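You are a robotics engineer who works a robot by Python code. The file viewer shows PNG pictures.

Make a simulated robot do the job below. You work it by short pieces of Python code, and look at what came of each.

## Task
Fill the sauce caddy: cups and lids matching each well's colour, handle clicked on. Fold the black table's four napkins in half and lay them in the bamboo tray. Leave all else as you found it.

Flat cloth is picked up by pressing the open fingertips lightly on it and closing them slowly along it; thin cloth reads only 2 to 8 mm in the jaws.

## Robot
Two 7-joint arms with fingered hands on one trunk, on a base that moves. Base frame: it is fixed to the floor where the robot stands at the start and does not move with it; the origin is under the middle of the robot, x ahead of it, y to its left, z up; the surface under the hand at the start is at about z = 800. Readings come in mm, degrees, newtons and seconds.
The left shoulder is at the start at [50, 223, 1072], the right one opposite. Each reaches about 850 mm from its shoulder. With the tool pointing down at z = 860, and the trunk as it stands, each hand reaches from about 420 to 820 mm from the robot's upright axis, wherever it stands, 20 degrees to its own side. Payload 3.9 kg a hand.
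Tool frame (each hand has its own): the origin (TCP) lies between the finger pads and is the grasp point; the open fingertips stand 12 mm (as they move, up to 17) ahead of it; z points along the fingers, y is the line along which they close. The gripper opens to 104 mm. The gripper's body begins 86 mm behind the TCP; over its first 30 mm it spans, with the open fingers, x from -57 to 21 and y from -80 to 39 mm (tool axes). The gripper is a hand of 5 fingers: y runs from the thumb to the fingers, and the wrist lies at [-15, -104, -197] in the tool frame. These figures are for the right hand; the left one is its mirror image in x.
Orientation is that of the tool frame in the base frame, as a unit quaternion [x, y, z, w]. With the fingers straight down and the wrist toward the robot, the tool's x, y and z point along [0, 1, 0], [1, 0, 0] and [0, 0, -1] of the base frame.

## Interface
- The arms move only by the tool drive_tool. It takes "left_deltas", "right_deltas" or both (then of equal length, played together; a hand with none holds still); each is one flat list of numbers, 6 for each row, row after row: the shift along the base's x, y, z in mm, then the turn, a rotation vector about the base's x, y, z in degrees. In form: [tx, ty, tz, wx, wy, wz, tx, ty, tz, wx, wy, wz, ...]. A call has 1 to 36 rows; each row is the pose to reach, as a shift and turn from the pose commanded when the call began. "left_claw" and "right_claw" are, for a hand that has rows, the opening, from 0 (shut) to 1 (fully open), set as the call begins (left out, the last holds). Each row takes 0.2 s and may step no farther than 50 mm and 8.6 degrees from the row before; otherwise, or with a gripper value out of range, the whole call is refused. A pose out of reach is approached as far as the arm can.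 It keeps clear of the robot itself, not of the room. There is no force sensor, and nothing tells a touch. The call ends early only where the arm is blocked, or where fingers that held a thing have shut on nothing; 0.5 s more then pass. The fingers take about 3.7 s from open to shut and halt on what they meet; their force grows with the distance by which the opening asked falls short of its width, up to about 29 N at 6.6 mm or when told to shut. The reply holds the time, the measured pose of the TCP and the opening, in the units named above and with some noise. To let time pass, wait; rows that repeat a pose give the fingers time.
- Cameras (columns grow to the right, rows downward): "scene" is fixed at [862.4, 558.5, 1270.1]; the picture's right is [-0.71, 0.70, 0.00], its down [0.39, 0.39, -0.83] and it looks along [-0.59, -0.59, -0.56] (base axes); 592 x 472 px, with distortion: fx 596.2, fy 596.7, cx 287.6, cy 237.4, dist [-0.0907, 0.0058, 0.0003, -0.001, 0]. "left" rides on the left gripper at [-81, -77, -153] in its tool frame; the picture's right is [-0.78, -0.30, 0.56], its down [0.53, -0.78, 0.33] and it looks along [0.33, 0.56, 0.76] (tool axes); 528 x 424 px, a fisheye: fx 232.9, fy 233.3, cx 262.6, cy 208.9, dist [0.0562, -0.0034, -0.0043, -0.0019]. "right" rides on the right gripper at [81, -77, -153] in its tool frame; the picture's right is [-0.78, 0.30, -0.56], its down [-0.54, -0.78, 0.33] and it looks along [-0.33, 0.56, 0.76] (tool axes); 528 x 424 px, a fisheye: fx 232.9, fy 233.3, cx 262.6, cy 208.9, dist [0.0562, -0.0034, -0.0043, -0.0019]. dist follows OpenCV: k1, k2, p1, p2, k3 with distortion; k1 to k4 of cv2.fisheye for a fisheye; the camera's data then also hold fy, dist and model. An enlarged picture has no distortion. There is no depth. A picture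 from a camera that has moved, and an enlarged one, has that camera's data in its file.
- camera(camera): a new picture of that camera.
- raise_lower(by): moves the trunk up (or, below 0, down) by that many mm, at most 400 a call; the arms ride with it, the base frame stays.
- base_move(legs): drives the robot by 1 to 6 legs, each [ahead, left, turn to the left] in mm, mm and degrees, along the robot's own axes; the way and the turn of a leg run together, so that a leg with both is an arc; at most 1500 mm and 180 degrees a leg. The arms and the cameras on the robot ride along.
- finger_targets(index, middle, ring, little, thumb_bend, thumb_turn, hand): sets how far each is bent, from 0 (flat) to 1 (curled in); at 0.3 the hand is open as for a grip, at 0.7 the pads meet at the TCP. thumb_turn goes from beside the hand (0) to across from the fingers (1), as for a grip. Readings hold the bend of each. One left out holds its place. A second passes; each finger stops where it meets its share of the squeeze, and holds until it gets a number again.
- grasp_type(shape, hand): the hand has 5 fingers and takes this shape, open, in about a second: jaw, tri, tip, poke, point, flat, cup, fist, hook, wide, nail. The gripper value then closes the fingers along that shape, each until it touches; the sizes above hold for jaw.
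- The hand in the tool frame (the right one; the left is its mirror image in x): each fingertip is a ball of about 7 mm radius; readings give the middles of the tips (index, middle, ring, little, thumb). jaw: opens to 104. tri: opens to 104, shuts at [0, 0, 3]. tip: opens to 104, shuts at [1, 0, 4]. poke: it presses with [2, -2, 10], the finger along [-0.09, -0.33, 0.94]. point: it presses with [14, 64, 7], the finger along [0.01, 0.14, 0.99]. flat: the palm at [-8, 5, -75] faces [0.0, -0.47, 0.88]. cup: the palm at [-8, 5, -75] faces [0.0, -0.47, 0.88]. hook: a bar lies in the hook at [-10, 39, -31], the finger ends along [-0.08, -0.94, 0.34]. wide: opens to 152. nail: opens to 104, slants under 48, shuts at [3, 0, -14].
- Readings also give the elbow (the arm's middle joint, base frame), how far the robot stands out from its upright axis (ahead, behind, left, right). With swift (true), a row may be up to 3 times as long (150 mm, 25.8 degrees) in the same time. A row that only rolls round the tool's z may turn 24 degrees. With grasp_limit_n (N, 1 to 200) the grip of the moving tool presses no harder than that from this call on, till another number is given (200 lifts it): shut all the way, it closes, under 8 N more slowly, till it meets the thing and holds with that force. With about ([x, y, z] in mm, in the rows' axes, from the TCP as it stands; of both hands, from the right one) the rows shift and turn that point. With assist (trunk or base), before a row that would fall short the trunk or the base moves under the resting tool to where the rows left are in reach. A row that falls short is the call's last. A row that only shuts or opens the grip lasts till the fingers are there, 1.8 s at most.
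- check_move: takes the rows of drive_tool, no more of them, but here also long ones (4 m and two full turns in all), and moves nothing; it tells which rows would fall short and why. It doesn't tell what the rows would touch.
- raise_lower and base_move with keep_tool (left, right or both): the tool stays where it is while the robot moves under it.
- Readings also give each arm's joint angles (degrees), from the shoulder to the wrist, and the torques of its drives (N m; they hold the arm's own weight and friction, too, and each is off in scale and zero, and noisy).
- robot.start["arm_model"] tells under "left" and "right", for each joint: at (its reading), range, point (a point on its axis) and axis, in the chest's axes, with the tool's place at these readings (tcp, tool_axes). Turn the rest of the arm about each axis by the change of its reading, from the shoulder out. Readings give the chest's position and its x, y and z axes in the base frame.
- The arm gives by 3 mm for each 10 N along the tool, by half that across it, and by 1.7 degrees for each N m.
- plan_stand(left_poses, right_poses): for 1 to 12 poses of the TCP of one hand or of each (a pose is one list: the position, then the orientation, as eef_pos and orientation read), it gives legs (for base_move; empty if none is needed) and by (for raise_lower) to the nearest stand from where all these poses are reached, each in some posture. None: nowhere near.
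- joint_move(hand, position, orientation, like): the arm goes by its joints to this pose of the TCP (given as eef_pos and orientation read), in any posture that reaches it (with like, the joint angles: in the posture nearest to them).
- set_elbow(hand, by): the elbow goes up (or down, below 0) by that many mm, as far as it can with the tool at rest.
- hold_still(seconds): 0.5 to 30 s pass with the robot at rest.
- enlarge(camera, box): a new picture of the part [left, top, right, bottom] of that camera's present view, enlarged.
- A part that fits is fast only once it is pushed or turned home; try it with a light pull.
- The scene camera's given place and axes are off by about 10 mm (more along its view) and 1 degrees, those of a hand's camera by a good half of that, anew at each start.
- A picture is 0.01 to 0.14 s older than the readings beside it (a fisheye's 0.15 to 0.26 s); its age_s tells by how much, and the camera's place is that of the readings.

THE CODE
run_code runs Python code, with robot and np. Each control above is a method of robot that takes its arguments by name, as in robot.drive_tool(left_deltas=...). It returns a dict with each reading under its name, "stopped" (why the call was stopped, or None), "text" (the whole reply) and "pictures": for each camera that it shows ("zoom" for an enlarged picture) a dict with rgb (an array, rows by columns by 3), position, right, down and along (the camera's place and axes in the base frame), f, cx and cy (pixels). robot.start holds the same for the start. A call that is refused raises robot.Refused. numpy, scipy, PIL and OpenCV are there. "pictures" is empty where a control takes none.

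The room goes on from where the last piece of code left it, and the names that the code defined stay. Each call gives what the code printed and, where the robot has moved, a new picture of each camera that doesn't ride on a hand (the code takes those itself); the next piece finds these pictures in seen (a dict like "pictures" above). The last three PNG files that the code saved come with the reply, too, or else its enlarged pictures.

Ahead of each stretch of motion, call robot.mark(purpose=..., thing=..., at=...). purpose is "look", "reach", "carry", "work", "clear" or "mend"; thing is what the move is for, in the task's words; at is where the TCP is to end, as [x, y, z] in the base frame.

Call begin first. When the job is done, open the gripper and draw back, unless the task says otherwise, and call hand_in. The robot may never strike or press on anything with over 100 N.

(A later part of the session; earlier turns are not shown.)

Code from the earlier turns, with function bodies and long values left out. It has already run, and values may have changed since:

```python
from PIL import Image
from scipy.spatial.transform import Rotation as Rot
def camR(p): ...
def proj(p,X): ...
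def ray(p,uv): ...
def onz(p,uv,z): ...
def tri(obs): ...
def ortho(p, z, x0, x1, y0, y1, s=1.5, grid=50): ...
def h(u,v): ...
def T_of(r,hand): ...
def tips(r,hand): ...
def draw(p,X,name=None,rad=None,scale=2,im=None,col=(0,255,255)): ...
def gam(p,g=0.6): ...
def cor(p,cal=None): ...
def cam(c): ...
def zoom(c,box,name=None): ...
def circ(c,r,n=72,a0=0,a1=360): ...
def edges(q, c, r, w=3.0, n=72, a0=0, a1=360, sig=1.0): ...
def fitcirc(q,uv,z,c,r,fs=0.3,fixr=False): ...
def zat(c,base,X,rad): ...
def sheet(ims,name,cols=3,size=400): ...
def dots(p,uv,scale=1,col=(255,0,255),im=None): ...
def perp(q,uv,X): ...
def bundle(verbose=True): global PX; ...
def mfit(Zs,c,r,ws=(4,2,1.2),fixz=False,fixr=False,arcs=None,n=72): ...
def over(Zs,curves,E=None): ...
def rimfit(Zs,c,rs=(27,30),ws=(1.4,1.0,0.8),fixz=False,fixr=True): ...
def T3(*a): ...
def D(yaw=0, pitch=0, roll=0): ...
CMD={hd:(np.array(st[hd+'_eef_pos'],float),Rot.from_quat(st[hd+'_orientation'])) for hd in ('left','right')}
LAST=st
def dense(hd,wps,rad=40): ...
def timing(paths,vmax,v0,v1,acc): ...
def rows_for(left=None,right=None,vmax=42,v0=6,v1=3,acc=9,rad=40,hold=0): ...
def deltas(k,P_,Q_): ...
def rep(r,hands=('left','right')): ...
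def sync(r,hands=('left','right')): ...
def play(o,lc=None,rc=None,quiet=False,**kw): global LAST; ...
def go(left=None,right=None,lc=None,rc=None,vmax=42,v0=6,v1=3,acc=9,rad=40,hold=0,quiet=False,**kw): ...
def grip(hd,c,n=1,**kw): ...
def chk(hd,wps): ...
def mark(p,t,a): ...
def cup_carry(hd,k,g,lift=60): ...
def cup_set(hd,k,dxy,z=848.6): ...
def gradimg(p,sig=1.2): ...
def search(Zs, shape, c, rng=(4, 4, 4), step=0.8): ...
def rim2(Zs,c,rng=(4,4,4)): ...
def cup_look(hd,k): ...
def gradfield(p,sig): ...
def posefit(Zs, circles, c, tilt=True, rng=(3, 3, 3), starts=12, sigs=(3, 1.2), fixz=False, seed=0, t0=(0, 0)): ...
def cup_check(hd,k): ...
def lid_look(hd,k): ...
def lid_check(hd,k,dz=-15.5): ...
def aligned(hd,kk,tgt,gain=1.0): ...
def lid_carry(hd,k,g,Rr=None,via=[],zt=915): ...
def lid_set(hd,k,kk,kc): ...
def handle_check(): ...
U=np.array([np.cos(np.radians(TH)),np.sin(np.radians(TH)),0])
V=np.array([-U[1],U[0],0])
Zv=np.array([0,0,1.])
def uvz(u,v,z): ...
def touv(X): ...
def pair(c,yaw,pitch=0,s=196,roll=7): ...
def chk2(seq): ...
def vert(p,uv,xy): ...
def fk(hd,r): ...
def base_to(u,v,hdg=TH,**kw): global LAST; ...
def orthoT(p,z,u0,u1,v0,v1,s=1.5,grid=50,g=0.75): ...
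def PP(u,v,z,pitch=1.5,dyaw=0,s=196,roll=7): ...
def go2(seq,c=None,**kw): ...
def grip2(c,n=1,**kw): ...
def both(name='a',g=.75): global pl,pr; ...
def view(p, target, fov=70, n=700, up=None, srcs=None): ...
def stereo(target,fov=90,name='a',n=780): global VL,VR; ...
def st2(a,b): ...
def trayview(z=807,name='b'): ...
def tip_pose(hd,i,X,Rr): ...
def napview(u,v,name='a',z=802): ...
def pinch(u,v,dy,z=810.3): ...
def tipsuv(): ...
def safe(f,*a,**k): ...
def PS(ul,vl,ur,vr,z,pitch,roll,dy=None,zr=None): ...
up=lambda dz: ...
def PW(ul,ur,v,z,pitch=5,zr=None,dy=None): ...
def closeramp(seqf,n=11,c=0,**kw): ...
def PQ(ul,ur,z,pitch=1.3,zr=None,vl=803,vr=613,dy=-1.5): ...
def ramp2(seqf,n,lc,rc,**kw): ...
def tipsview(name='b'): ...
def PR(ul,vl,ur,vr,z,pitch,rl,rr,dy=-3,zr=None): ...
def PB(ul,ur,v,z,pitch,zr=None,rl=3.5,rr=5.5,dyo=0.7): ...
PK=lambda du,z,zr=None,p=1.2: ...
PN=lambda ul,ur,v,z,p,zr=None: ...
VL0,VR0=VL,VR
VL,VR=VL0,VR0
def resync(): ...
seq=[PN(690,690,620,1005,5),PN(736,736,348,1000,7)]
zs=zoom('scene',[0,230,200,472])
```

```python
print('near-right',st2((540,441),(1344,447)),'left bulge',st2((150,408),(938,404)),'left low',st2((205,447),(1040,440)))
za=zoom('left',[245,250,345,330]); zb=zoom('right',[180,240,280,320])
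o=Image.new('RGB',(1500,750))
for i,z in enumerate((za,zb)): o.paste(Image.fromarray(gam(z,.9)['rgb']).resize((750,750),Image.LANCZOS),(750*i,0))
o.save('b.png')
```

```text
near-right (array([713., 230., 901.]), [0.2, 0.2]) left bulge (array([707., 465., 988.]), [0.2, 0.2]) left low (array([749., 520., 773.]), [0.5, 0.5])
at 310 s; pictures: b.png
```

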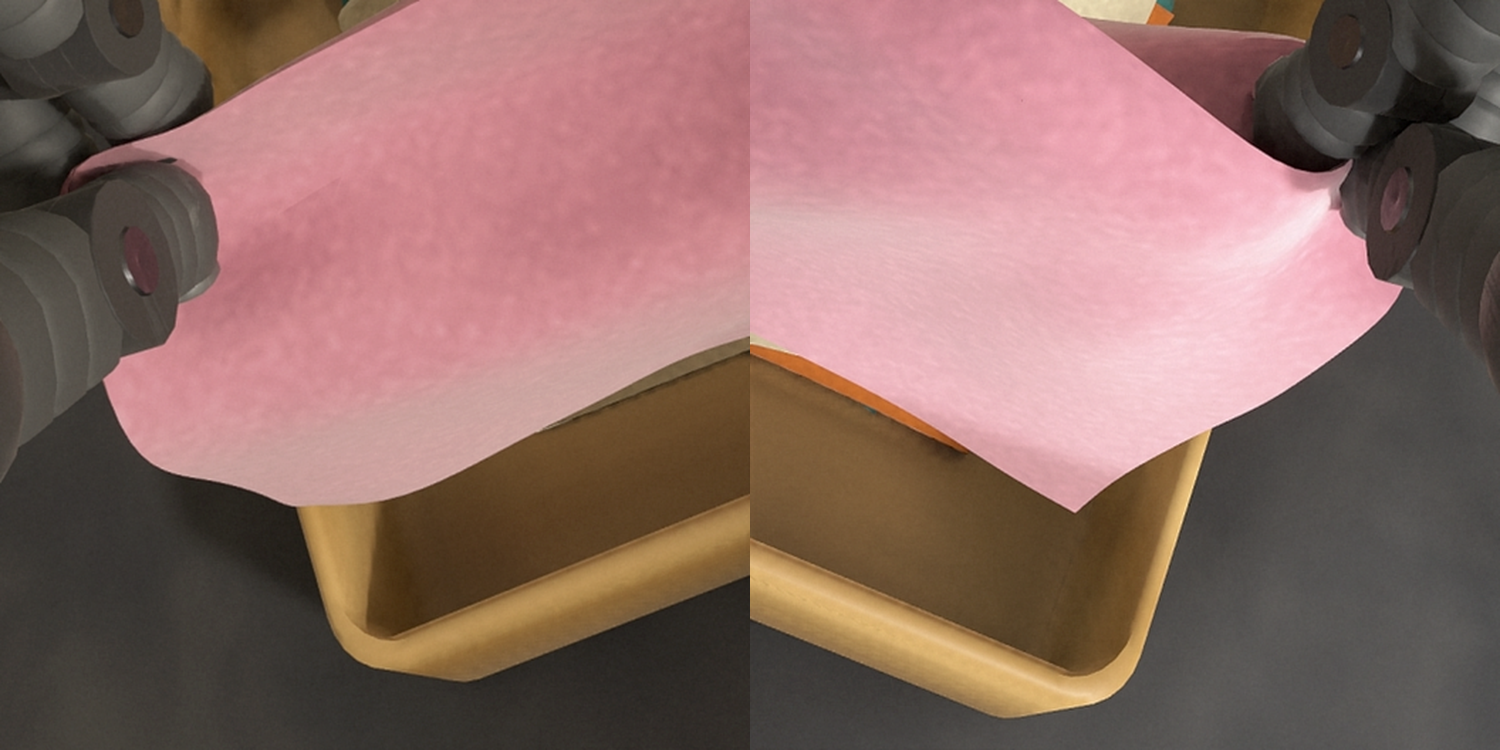

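```python
mark('carry','pink napkin',PN(822,822,348,848,10)[1][0])
seq=[PN(731,733,348,960,7),PN(730,731,348,932,7),PN(738,741,348,917,7),PN(748,751,348,904,7)]
r=safe(go2,seq,None,vmax=14,v0=5,v1=3,acc=4,rad=8)
both('c'); stereo(uvz(742,347,860),90,'a'); trayview(807,'b')
```

```text
t 312.2 rows 10
left [802.9 351.3 904.8] err [ 1.4 -0.3  0.8] [ 0.1 -0.3 -0.2] grip 0.0 q [99, 4, -87, 78, 48, -78, 79]
right [776.7 140.5 904.2] err [0.4 0.4 0.2] [-0.1  0.   0. ] grip 0.0 q [92, 59, -78, 96, -117, 60, -137]
at 313 s; pictures: scene, c.png, a.png, b.png
```

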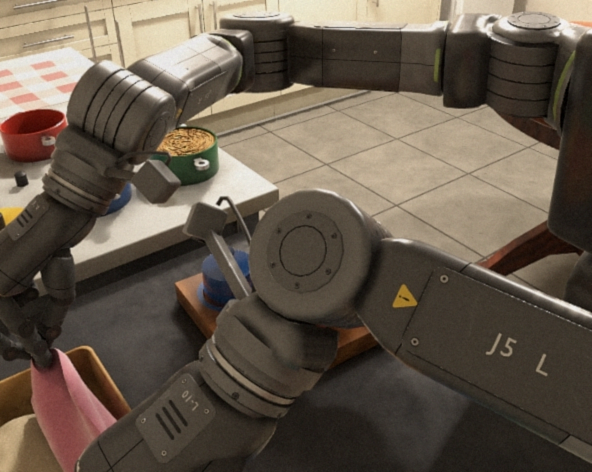

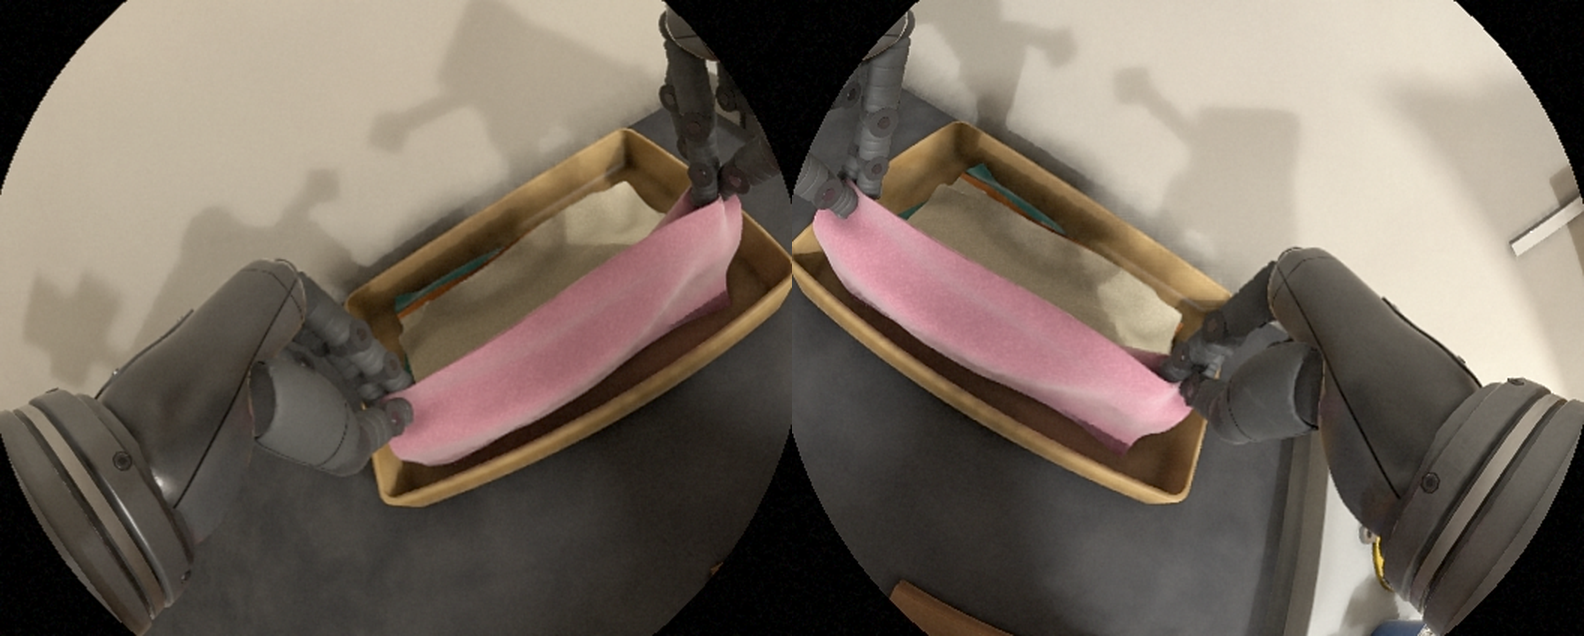

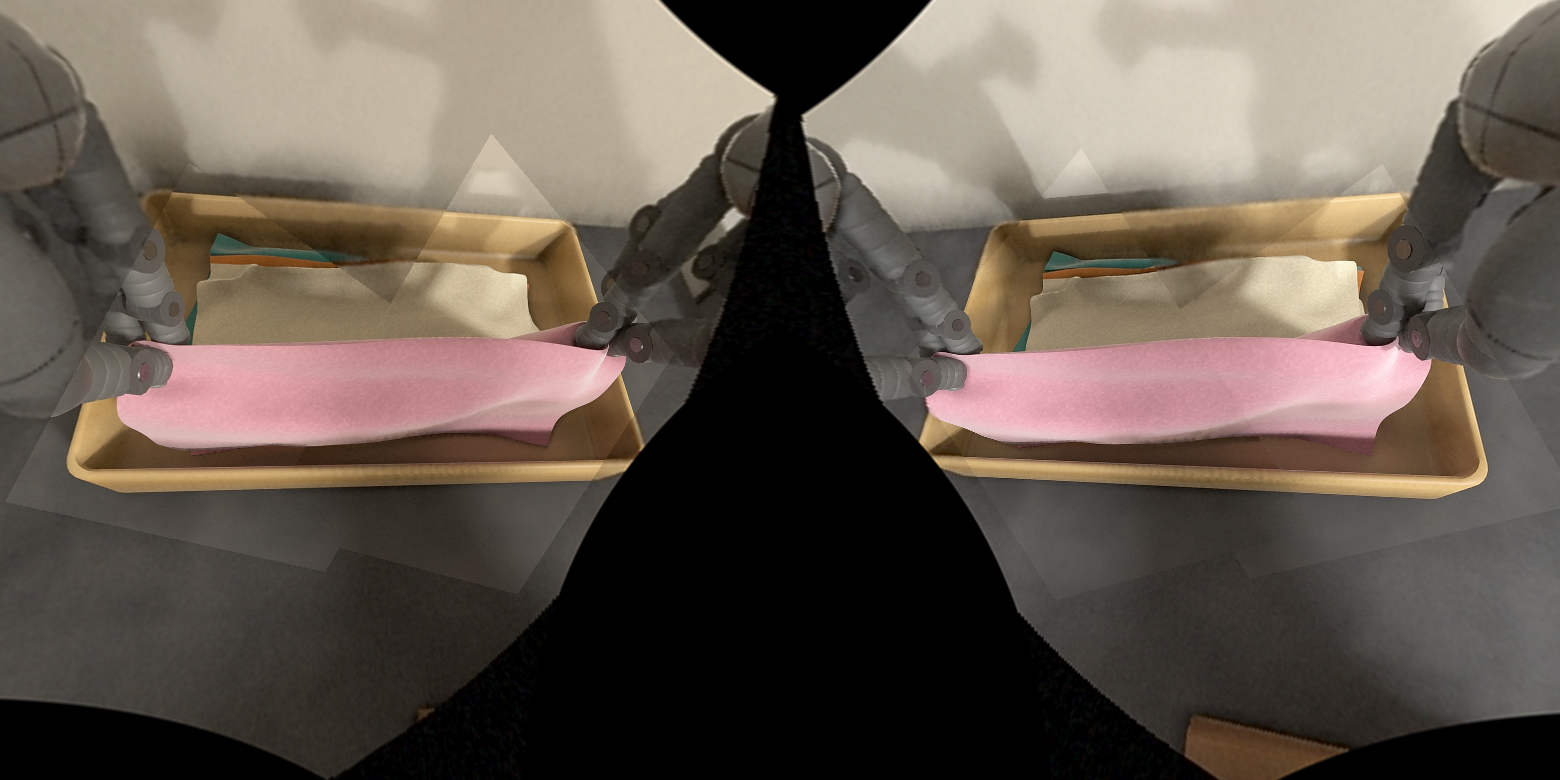

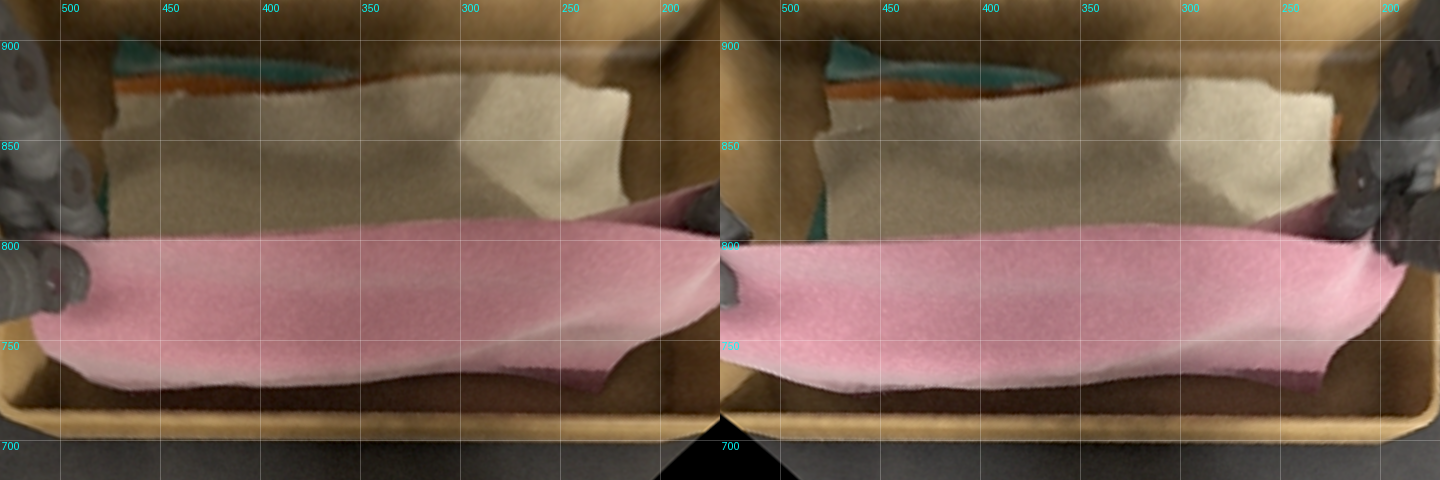

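```python
seq=[PN(766,765,348,895,7),PN(790,786,348,877,8),PN(814,808,348,853,10)]
print(chk2(seq))
r=safe(go2,seq,None,vmax=13,v0=5,v1=3,acc=4,rad=10)
both('c'); stereo(uvz(780,347,830),90,'a')
za=zoom('left',[240,290,380,410]); zb=zoom('right',[160,280,290,400]); zc=zoom('right',[60,260,200,380]); zd=zoom('scene',[0,370,130,472])
o=Image.new('RGB',(1500,1200))
for i,z in enumerate((za,zb,zc,zd)):
    im=Image.fromarray(gam(z,.8)['rgb']); k=min(750/im.width,600/im.height)
    o.paste(im.resize((int(im.width*k),int(im.height*k)),Image.LANCZOS),(750*(i%2),600*(i//2)))
o.save('c.png'); trayview(810,'b')
```

```text
every row is in reach
t 315.1 rows 9
left [867.7 342.1 854.1] err [ 0.7 -0.7  1.1] [-0.1 -0.4  0.1] grip 0.0 q [93, 0, -89, 61, 43, -64, 71]
right [833.4 132.6 853.4] err [0.6 0.  0.4] [ 0.   0.  -0.1] grip 0.0 q [88, 52, -82, 84, -124, 50, -134]
at 315 s; pictures: scene, a.png, c.png, b.png
```

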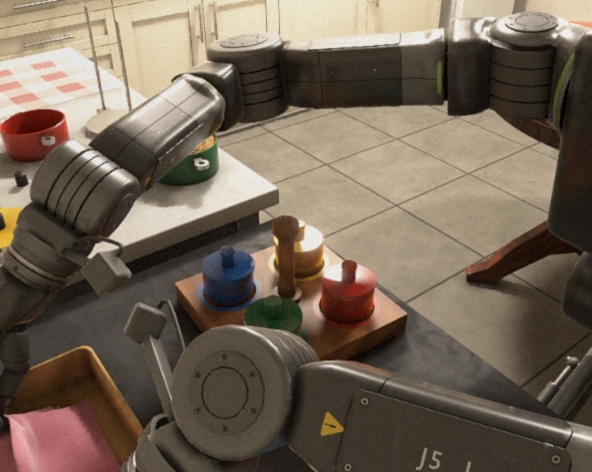

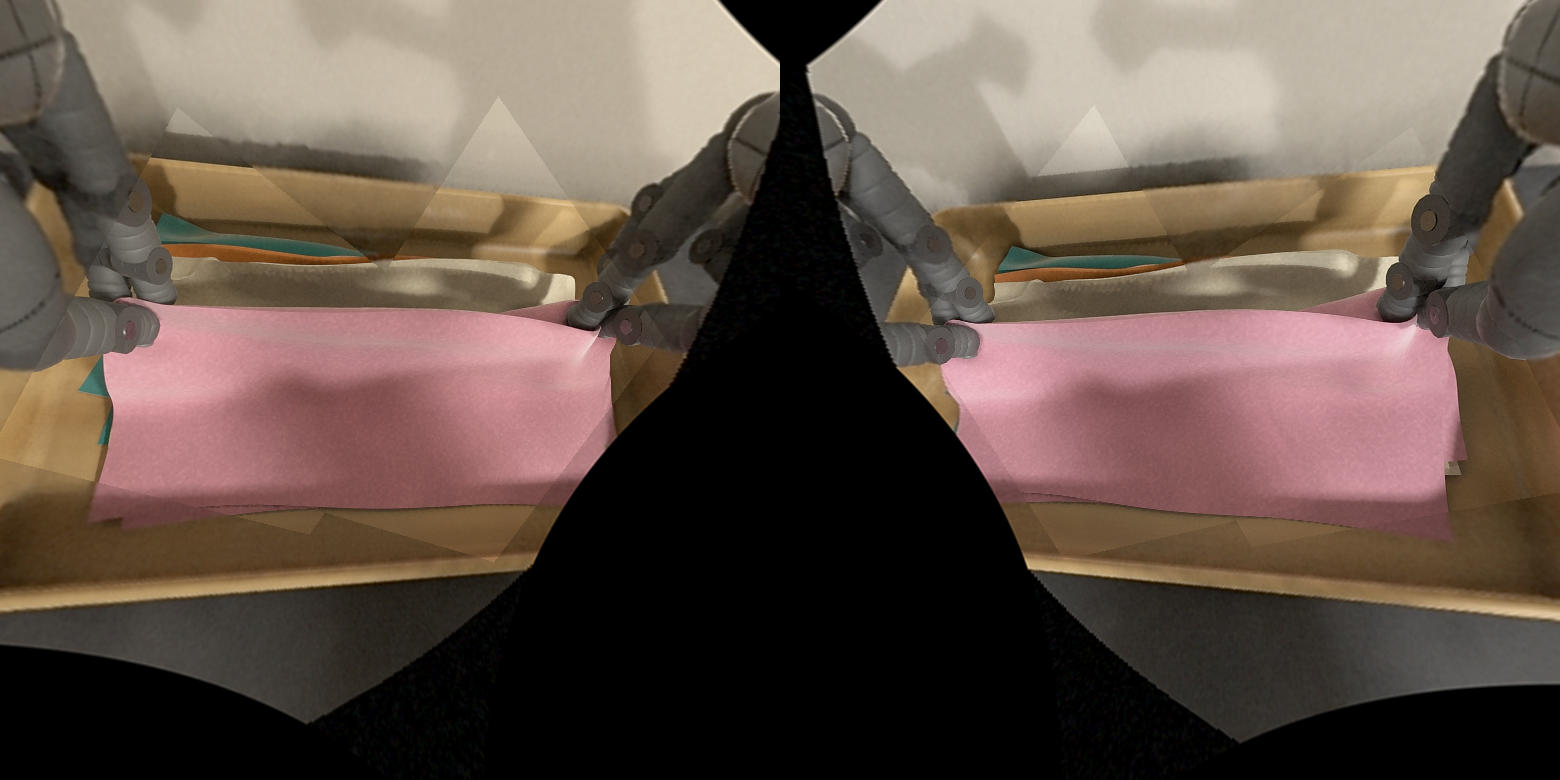

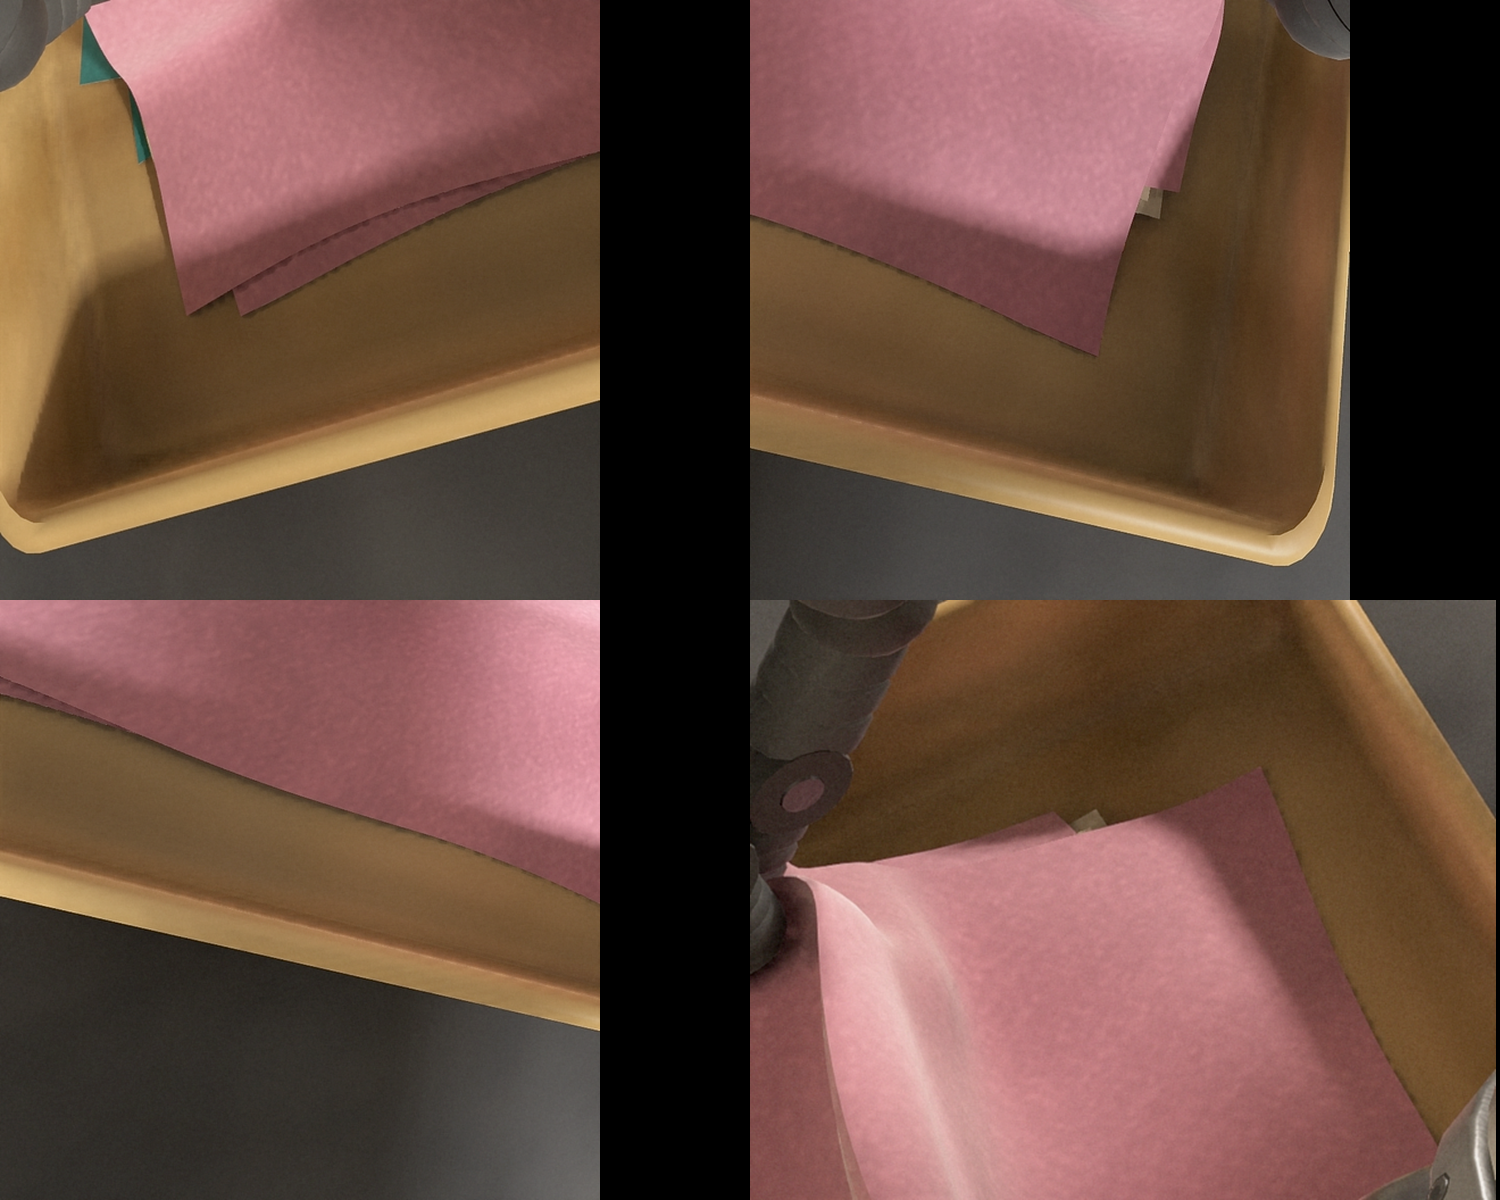

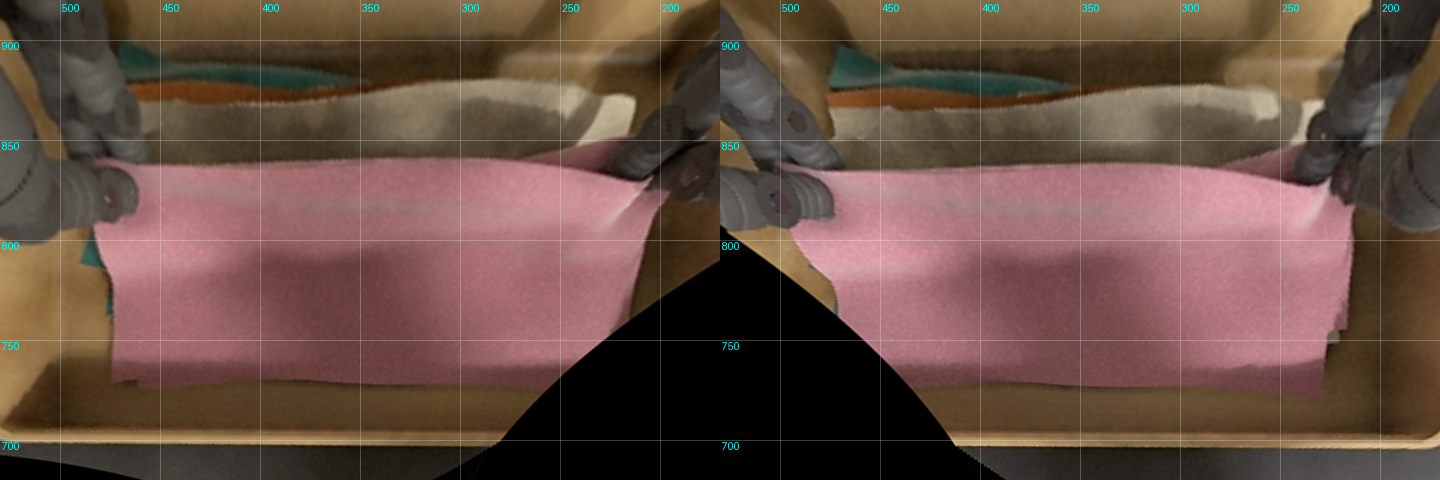

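```python
mark('work','pink napkin',PN(830,843,347,850,10)[1][0])
seq=[PN(829,842,347,848,10,zr=855)]
print(chk2(seq))
r=safe(go2,seq,None,vmax=8,v0=4,v1=3,acc=3)
both('c'); stereo(uvz(790,347,830),90,'a'); trayview(812,'b')
zb=zoom('right',[160,280,290,400]); zd=zoom('scene',[0,370,130,472]); za=zoom('left',[240,290,380,410])
o=Image.new('RGB',(1650,560))
for i,z in enumerate((za,zb,zd)):
    im=Image.fromarray(gam(z,.8)['rgb']); k=min(550/im.width,560/im.height)
    o.paste(im.resize((int(im.width*k),int(im.height*k)),Image.LANCZOS),(550*i,0))
o.save('c.png')
```

```text
every row is in reach
t 316.7 rows 6
left [881.9 339.  848.5] err [ 0.2 -0.7  0.5] [ 0.  -0.2 -0.1] grip 0.0 q [93, -4, -90, 53, 43, -64, 73]
right [866.7 127.3 855.6] err [0.3 0.1 0.6] [-0.2 -0.1  0.2] grip 0.0 q [89, 46, -81, 72, -114, 46, -150]
at 317 s; pictures: scene, a.png, b.png, c.png
```

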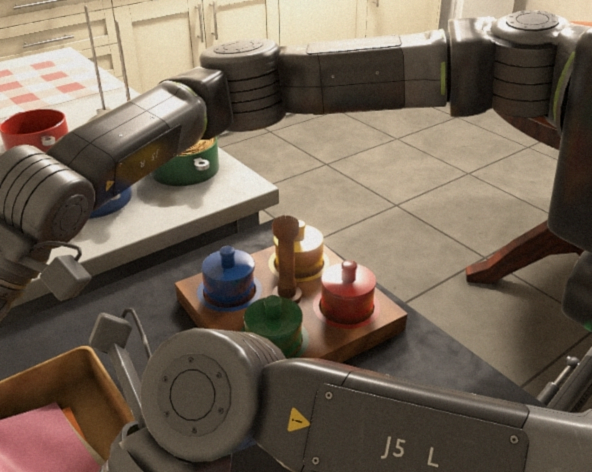

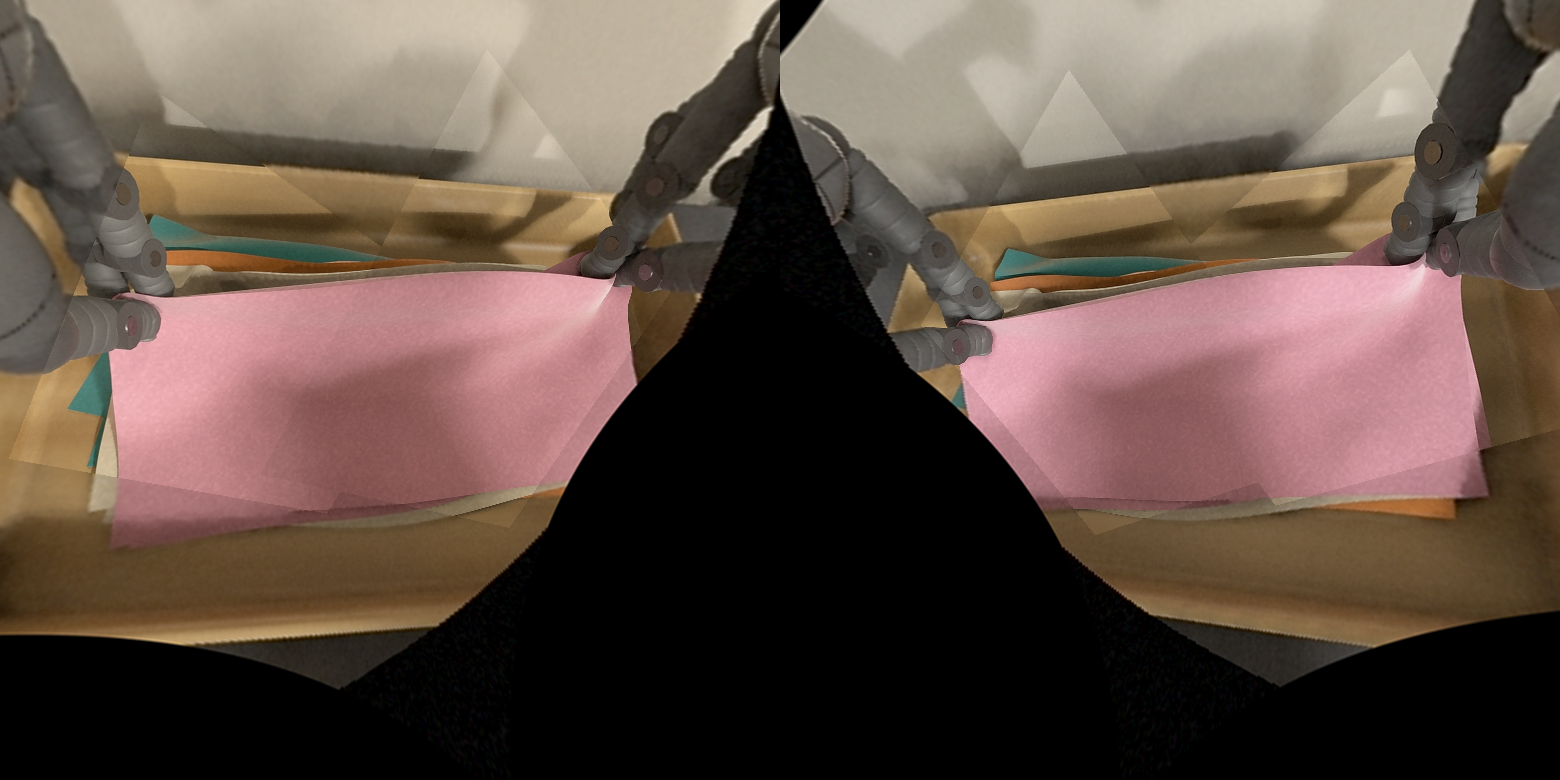

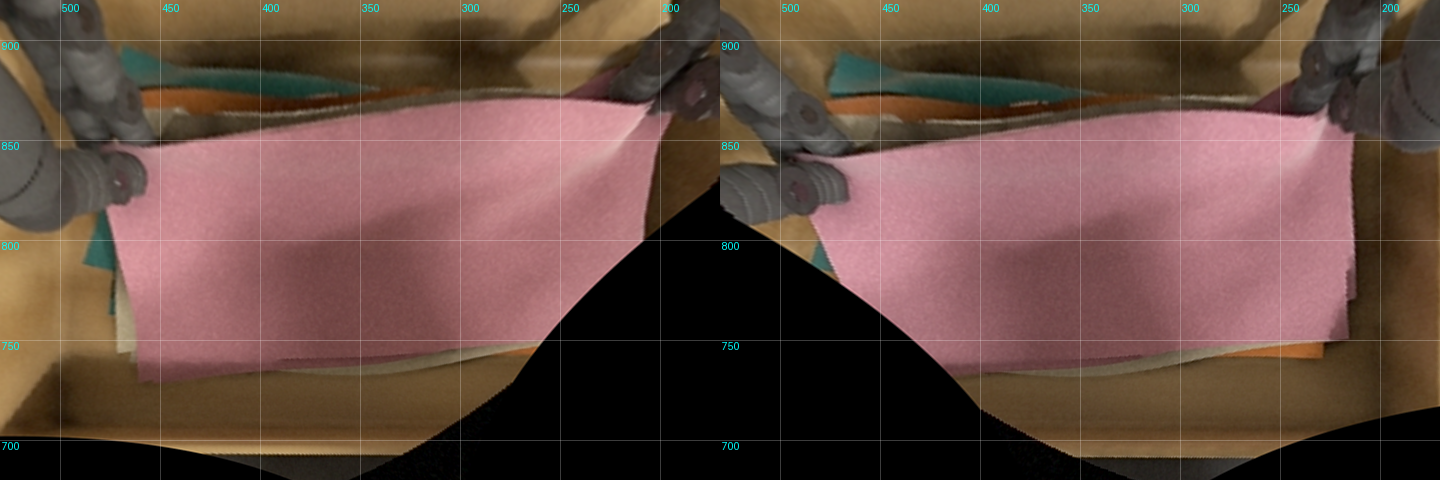

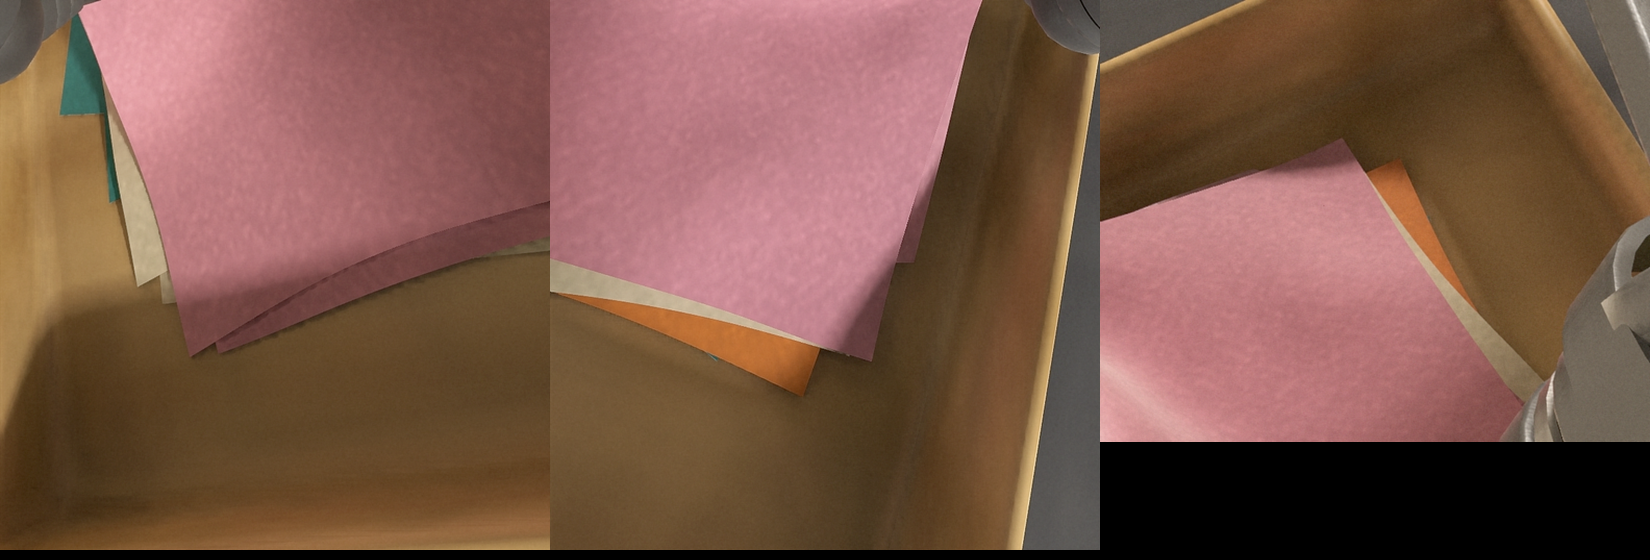

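```python
r=safe(go2,[PN(831,842,347,842,10,zr=848)],None,vmax=6,v0=4,v1=3)
mark('clear','pink napkin',PN(822,826,347,895,8)[1][0])
r=safe(ramp2,lambda t:PN(831+5*t,842+3*t,347,842+3*t,10,zr=848+3*t),4,.24,.24)
r=safe(go2,[PN(835,843,347,868,9,zr=873),PN(822,826,347,897,8)],None,vmax=18,v0=6,v1=4,rad=12)
both('c'); stereo(uvz(800,347,830),80,'a'); trayview(815,'b')
```

```text
t 317.5 rows 2
left [884.6 339.2 842.7] err [ 0.9 -0.3  0.7] [-0.  -0.2 -0. ] grip 0.0 q [93, -4, -90, 52, 42, -63, 72]
right [867.  127.2 848.9] err [0.6 0.  0.9] [-0.2 -0.   0.1] grip 0.0 q [88, 46, -81, 72, -116, 45, -149]
t 318.8 rows 4
left [889.7 338.2 845.8] err [ 1.1 -0.7  0.8] [-0.2 -0.4 -0. ] grip 24.3 q [93, -5, -90, 51, 43, -62, 71]
right [869.7 127.  851.2] err [0.3 0.3 0.2] [-0.1 -0.   0.2] grip 25.6 q [89, 46, -81, 71, -116, 45, -148]
t 320.3 rows 5
left [875.2 340.1 898.5] err [ 0.4 -0.7  1.5] [ 0.1 -0.5 -0.2] grip 24.3 q [98, -3, -87, 56, 49, -67, 68]
right [851.4 129.3 897.7] err [0.8 0.1 0.7] [-0.1 -0.1  0.2] grip 25.7 q [94, 48, -80, 76, -114, 54, -146]
at 320 s; pictures: scene, c.png, a.png, b.png
```

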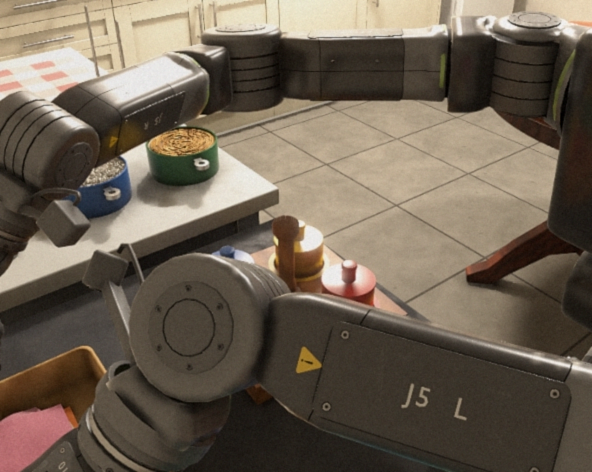

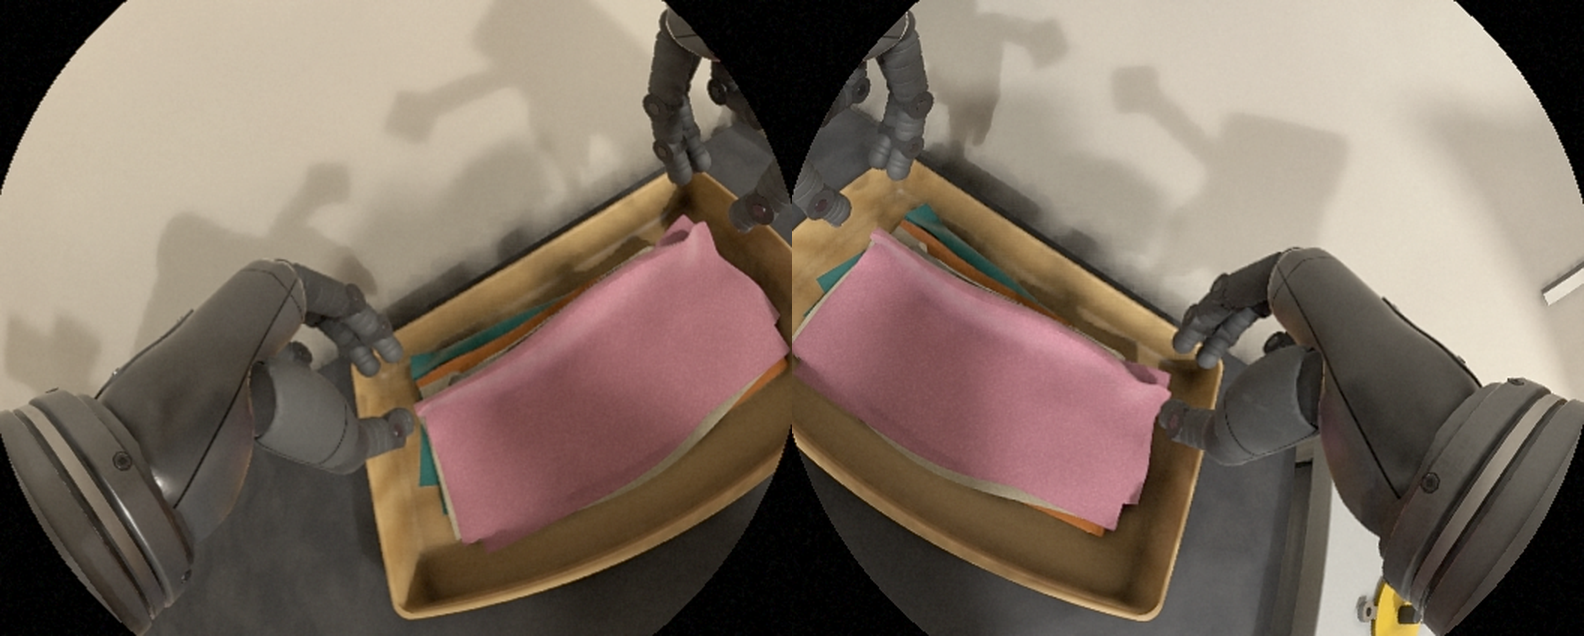

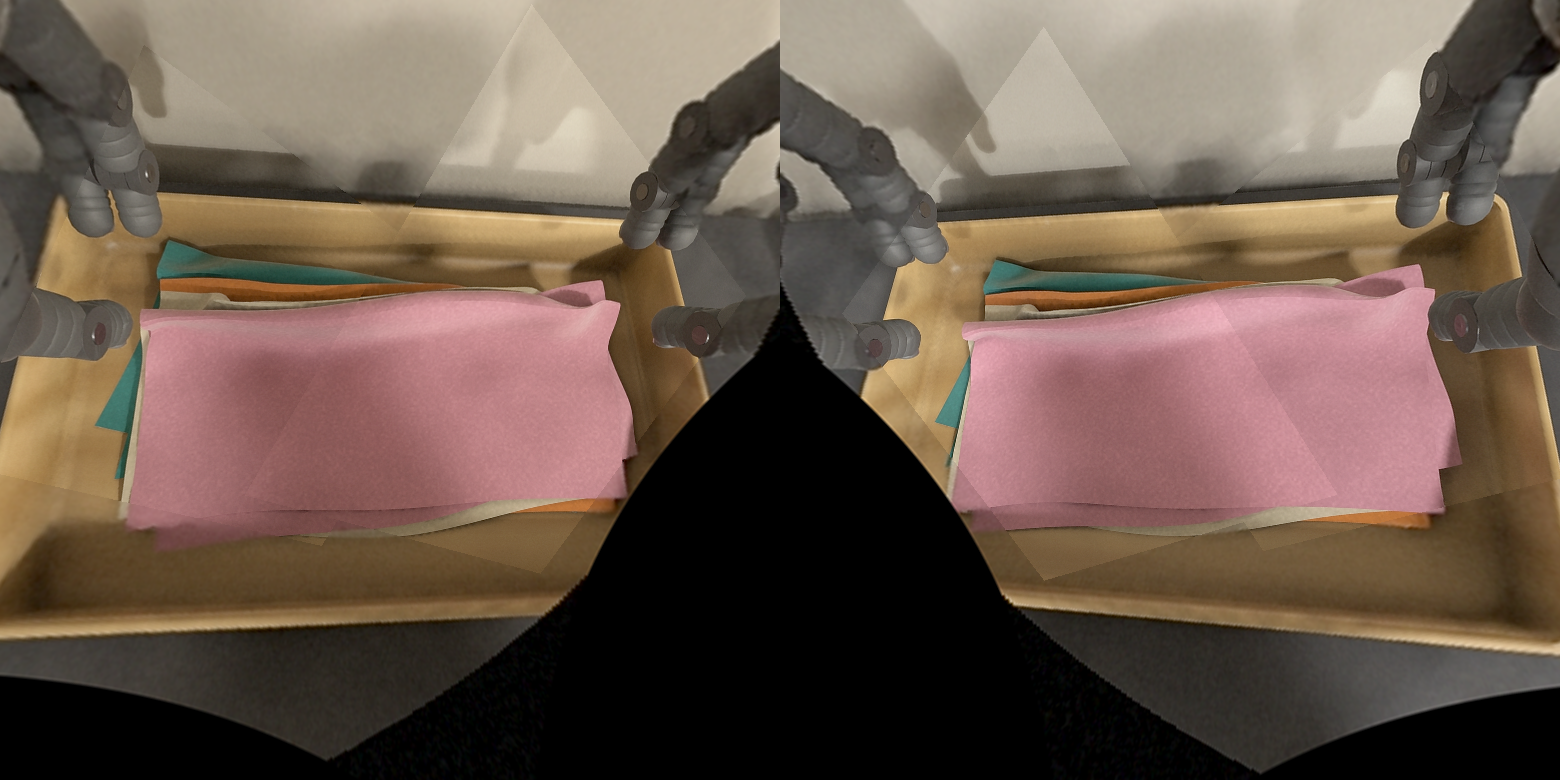

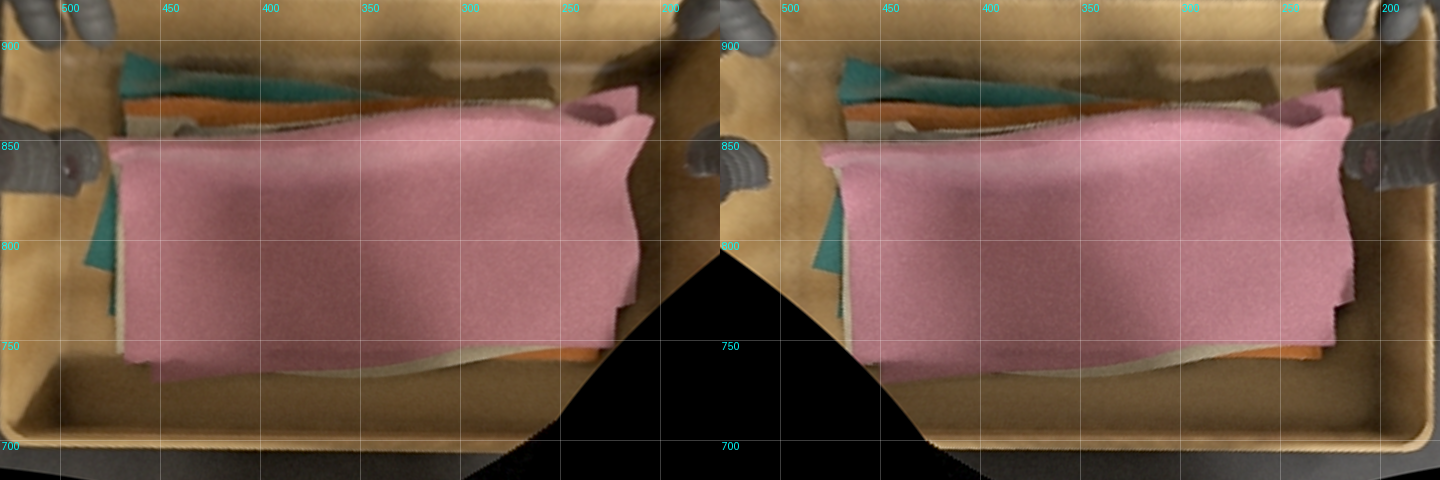

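```python
print('crease L',st2((141,310),(963,323)))
print('crease R top',st2((620,303),(1434,289)),'R back',st2((602,281),(1420,265)))
print('top corners',st2((128,528),(950,512)),st2((626,497),(1444,513)))
print('bottom corners',st2((160,550),(976,529)),st2((637,455),(1461,465)))
zs=zoom('scene',[0,360,140,472])
za=zoom('right',[60,110,200,230]); zb=zoom('left',[380,120,520,240])
o=Image.new('RGB',(1650,560))
for i,z in enumerate((za,zb,zs)):
    im=Image.fromarray(gam(z,.8)['rgb']); k=min(550/im.width,560/im.height)
    o.paste(im.resize((int(im.width*k),int(im.height*k)),Image.LANCZOS),(550*i,0))
o.save('c.png')
```

```text
crease L (array([841., 469., 829.]), [0.7, 0.7])
crease R top (array([842., 227., 847.]), [0.0, 0.0]) R back (array([861., 228., 837.]), [0.2, 0.2])
top corners (array([739., 472., 802.]), [1.0, 1.0]) (array([747., 221., 811.]), [0.4, 0.4])
bottom corners (array([730., 459., 795.]), [0.2, 0.2]) (array([768., 213., 815.]), [0.3, 0.3])
at 320 s; pictures: c.png
```

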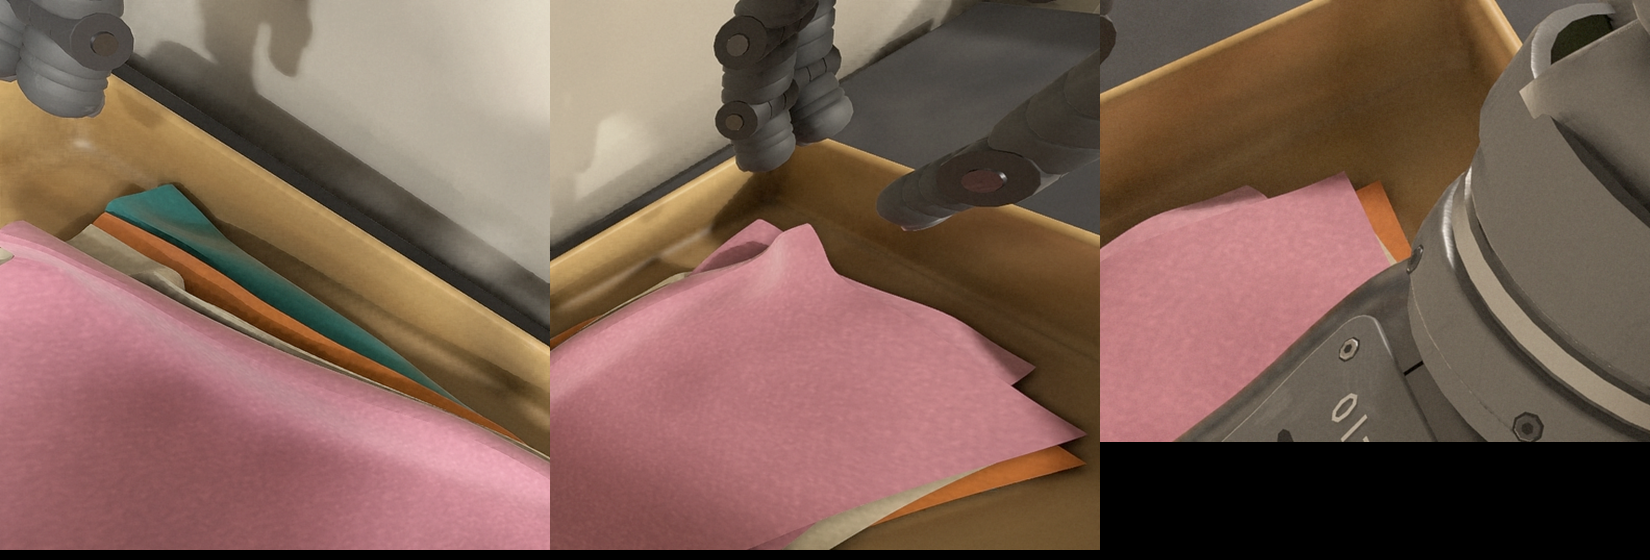

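```python
import cv2
ZL=[zoom('left',b) for b in ([270,210,380,320],[340,160,450,270],[410,130,520,240],[290,270,400,380],[380,210,500,330])]
ZR=[zoom('right',b) for b in ([148,210,258,320],[78,170,188,280],[10,140,120,250],[128,260,238,370],[20,210,140,330])]
us=np.arange(725,880,0.5); vs=np.arange(480,205,-0.5)
UU,VV=np.meshgrid(us[::-1],vs,indexing='ij')
def samp(Zs,z):
    P=(UU[...,None]*U+VV[...,None]*V+z*Zv).reshape(-1,3)
    out=np.zeros(UU.size,np.float32); best=np.full(UU.size,-1.)
    for p in Zs:
        uv=proj(p,P); h,w=p['rgb'].shape[:2]
        m=np.minimum(np.minimum(uv[:,0],w-1-uv[:,0]),np.minimum(uv[:,1],h-1-uv[:,1]))
        if 'hp' not in p:
            g=np.log(p['rgb'].astype(np.float32).mean(2)+8); p['hp']=cv2.GaussianBlur(g,(0,0),1.2)-cv2.GaussianBlur(g,(0,0),6)
        val=cv2.remap(p['hp'],uv[:,0].reshape(UU.shape).astype(np.float32),uv[:,1].reshape(UU.shape).astype(np.float32),cv2.INTER_LINEAR).ravel()
        k=(m>best)&(m>0); out[k]=val[k]; best[k]=m[k]
    return out.reshape(UU.shape)
zz=np.arange(800,862,1.0); C=[]
for z in zz:
    a=samp(ZL,z); b=samp(ZR,z); f=lambda x:cv2.GaussianBlur(x,(0,0),9)
    C.append(f(a*b)/np.sqrt(f(a*a)*f(b*b)+1e-12))
C=np.array(C); H=zz[C.argmax(0)]; Q=C.max(0)
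print('v:   ',[int(v) for v in vs[20::50]])
for i in range(30,len(us),20): print(int(UU[i,0]),[f"{H[i,j]:.0f}" if Q[i,j]>.4 else ' - ' for j in range(20,len(vs),50)])
```

```text
v:    [470, 445, 420, 395, 370, 345, 320, 295, 270, 245, 220]
864 [' - ', ' - ', '846', ' - ', ' - ', ' - ', ' - ', ' - ', ' - ', ' - ', ' - ']
854 [' - ', ' - ', ' - ', ' - ', ' - ', ' - ', ' - ', ' - ', ' - ', ' - ', ' - ']
844 [' - ', ' - ', ' - ', ' - ', ' - ', ' - ', ' - ', ' - ', ' - ', ' - ', ' - ']
834 [' - ', ' - ', ' - ', ' - ', ' - ', ' - ', ' - ', ' - ', ' - ', ' - ', ' - ']
824 [' - ', ' - ', ' - ', ' - ', ' - ', ' - ', ' - ', ' - ', ' - ', ' - ', ' - ']
814 [' - ', ' - ', ' - ', ' - ', ' - ', ' - ', ' - ', ' - ', ' - ', ' - ', ' - ']
804 [' - ', ' - ', ' - ', ' - ', ' - ', ' - ', ' - ', ' - ', ' - ', ' - ', ' - ']
794 [' - ', ' - ', ' - ', ' - ', ' - ', ' - ', ' - ', ' - ', ' - ', ' - ', ' - ']
784 ['852', ' - ', ' - ', ' - ', ' - ', ' - ', ' - ', ' - ', ' - ', ' - ', ' - ']
774 ['852', ' - ', ' - ', ' - ', ' - ', ' - ', ' - ', ' - ', ' - ', ' - ', ' - ']
764 [' - ', ' - ', ' - ', ' - ', ' - ', ' - ', ' - ', ' - ', ' - ', ' - ', ' - ']
754 [' - ', ' - ', ' - ', ' - ', ' - ', ' - ', ' - ', ' - ', ' - ', ' - ', ' - ']
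744 [' - ', ' - ', ' - ', ' - ', ' - ', ' - ', ' - ', ' - ', ' - ', ' - ', ' - ']
734 [' - ', ' - ', ' - ', ' - ', ' - ', ' - ', ' - ', ' - ', ' - ', ' - ', ' - ']
at 320 s; pictures: 849_zoom.png, 850_zoom.png, 851_zoom.png
```

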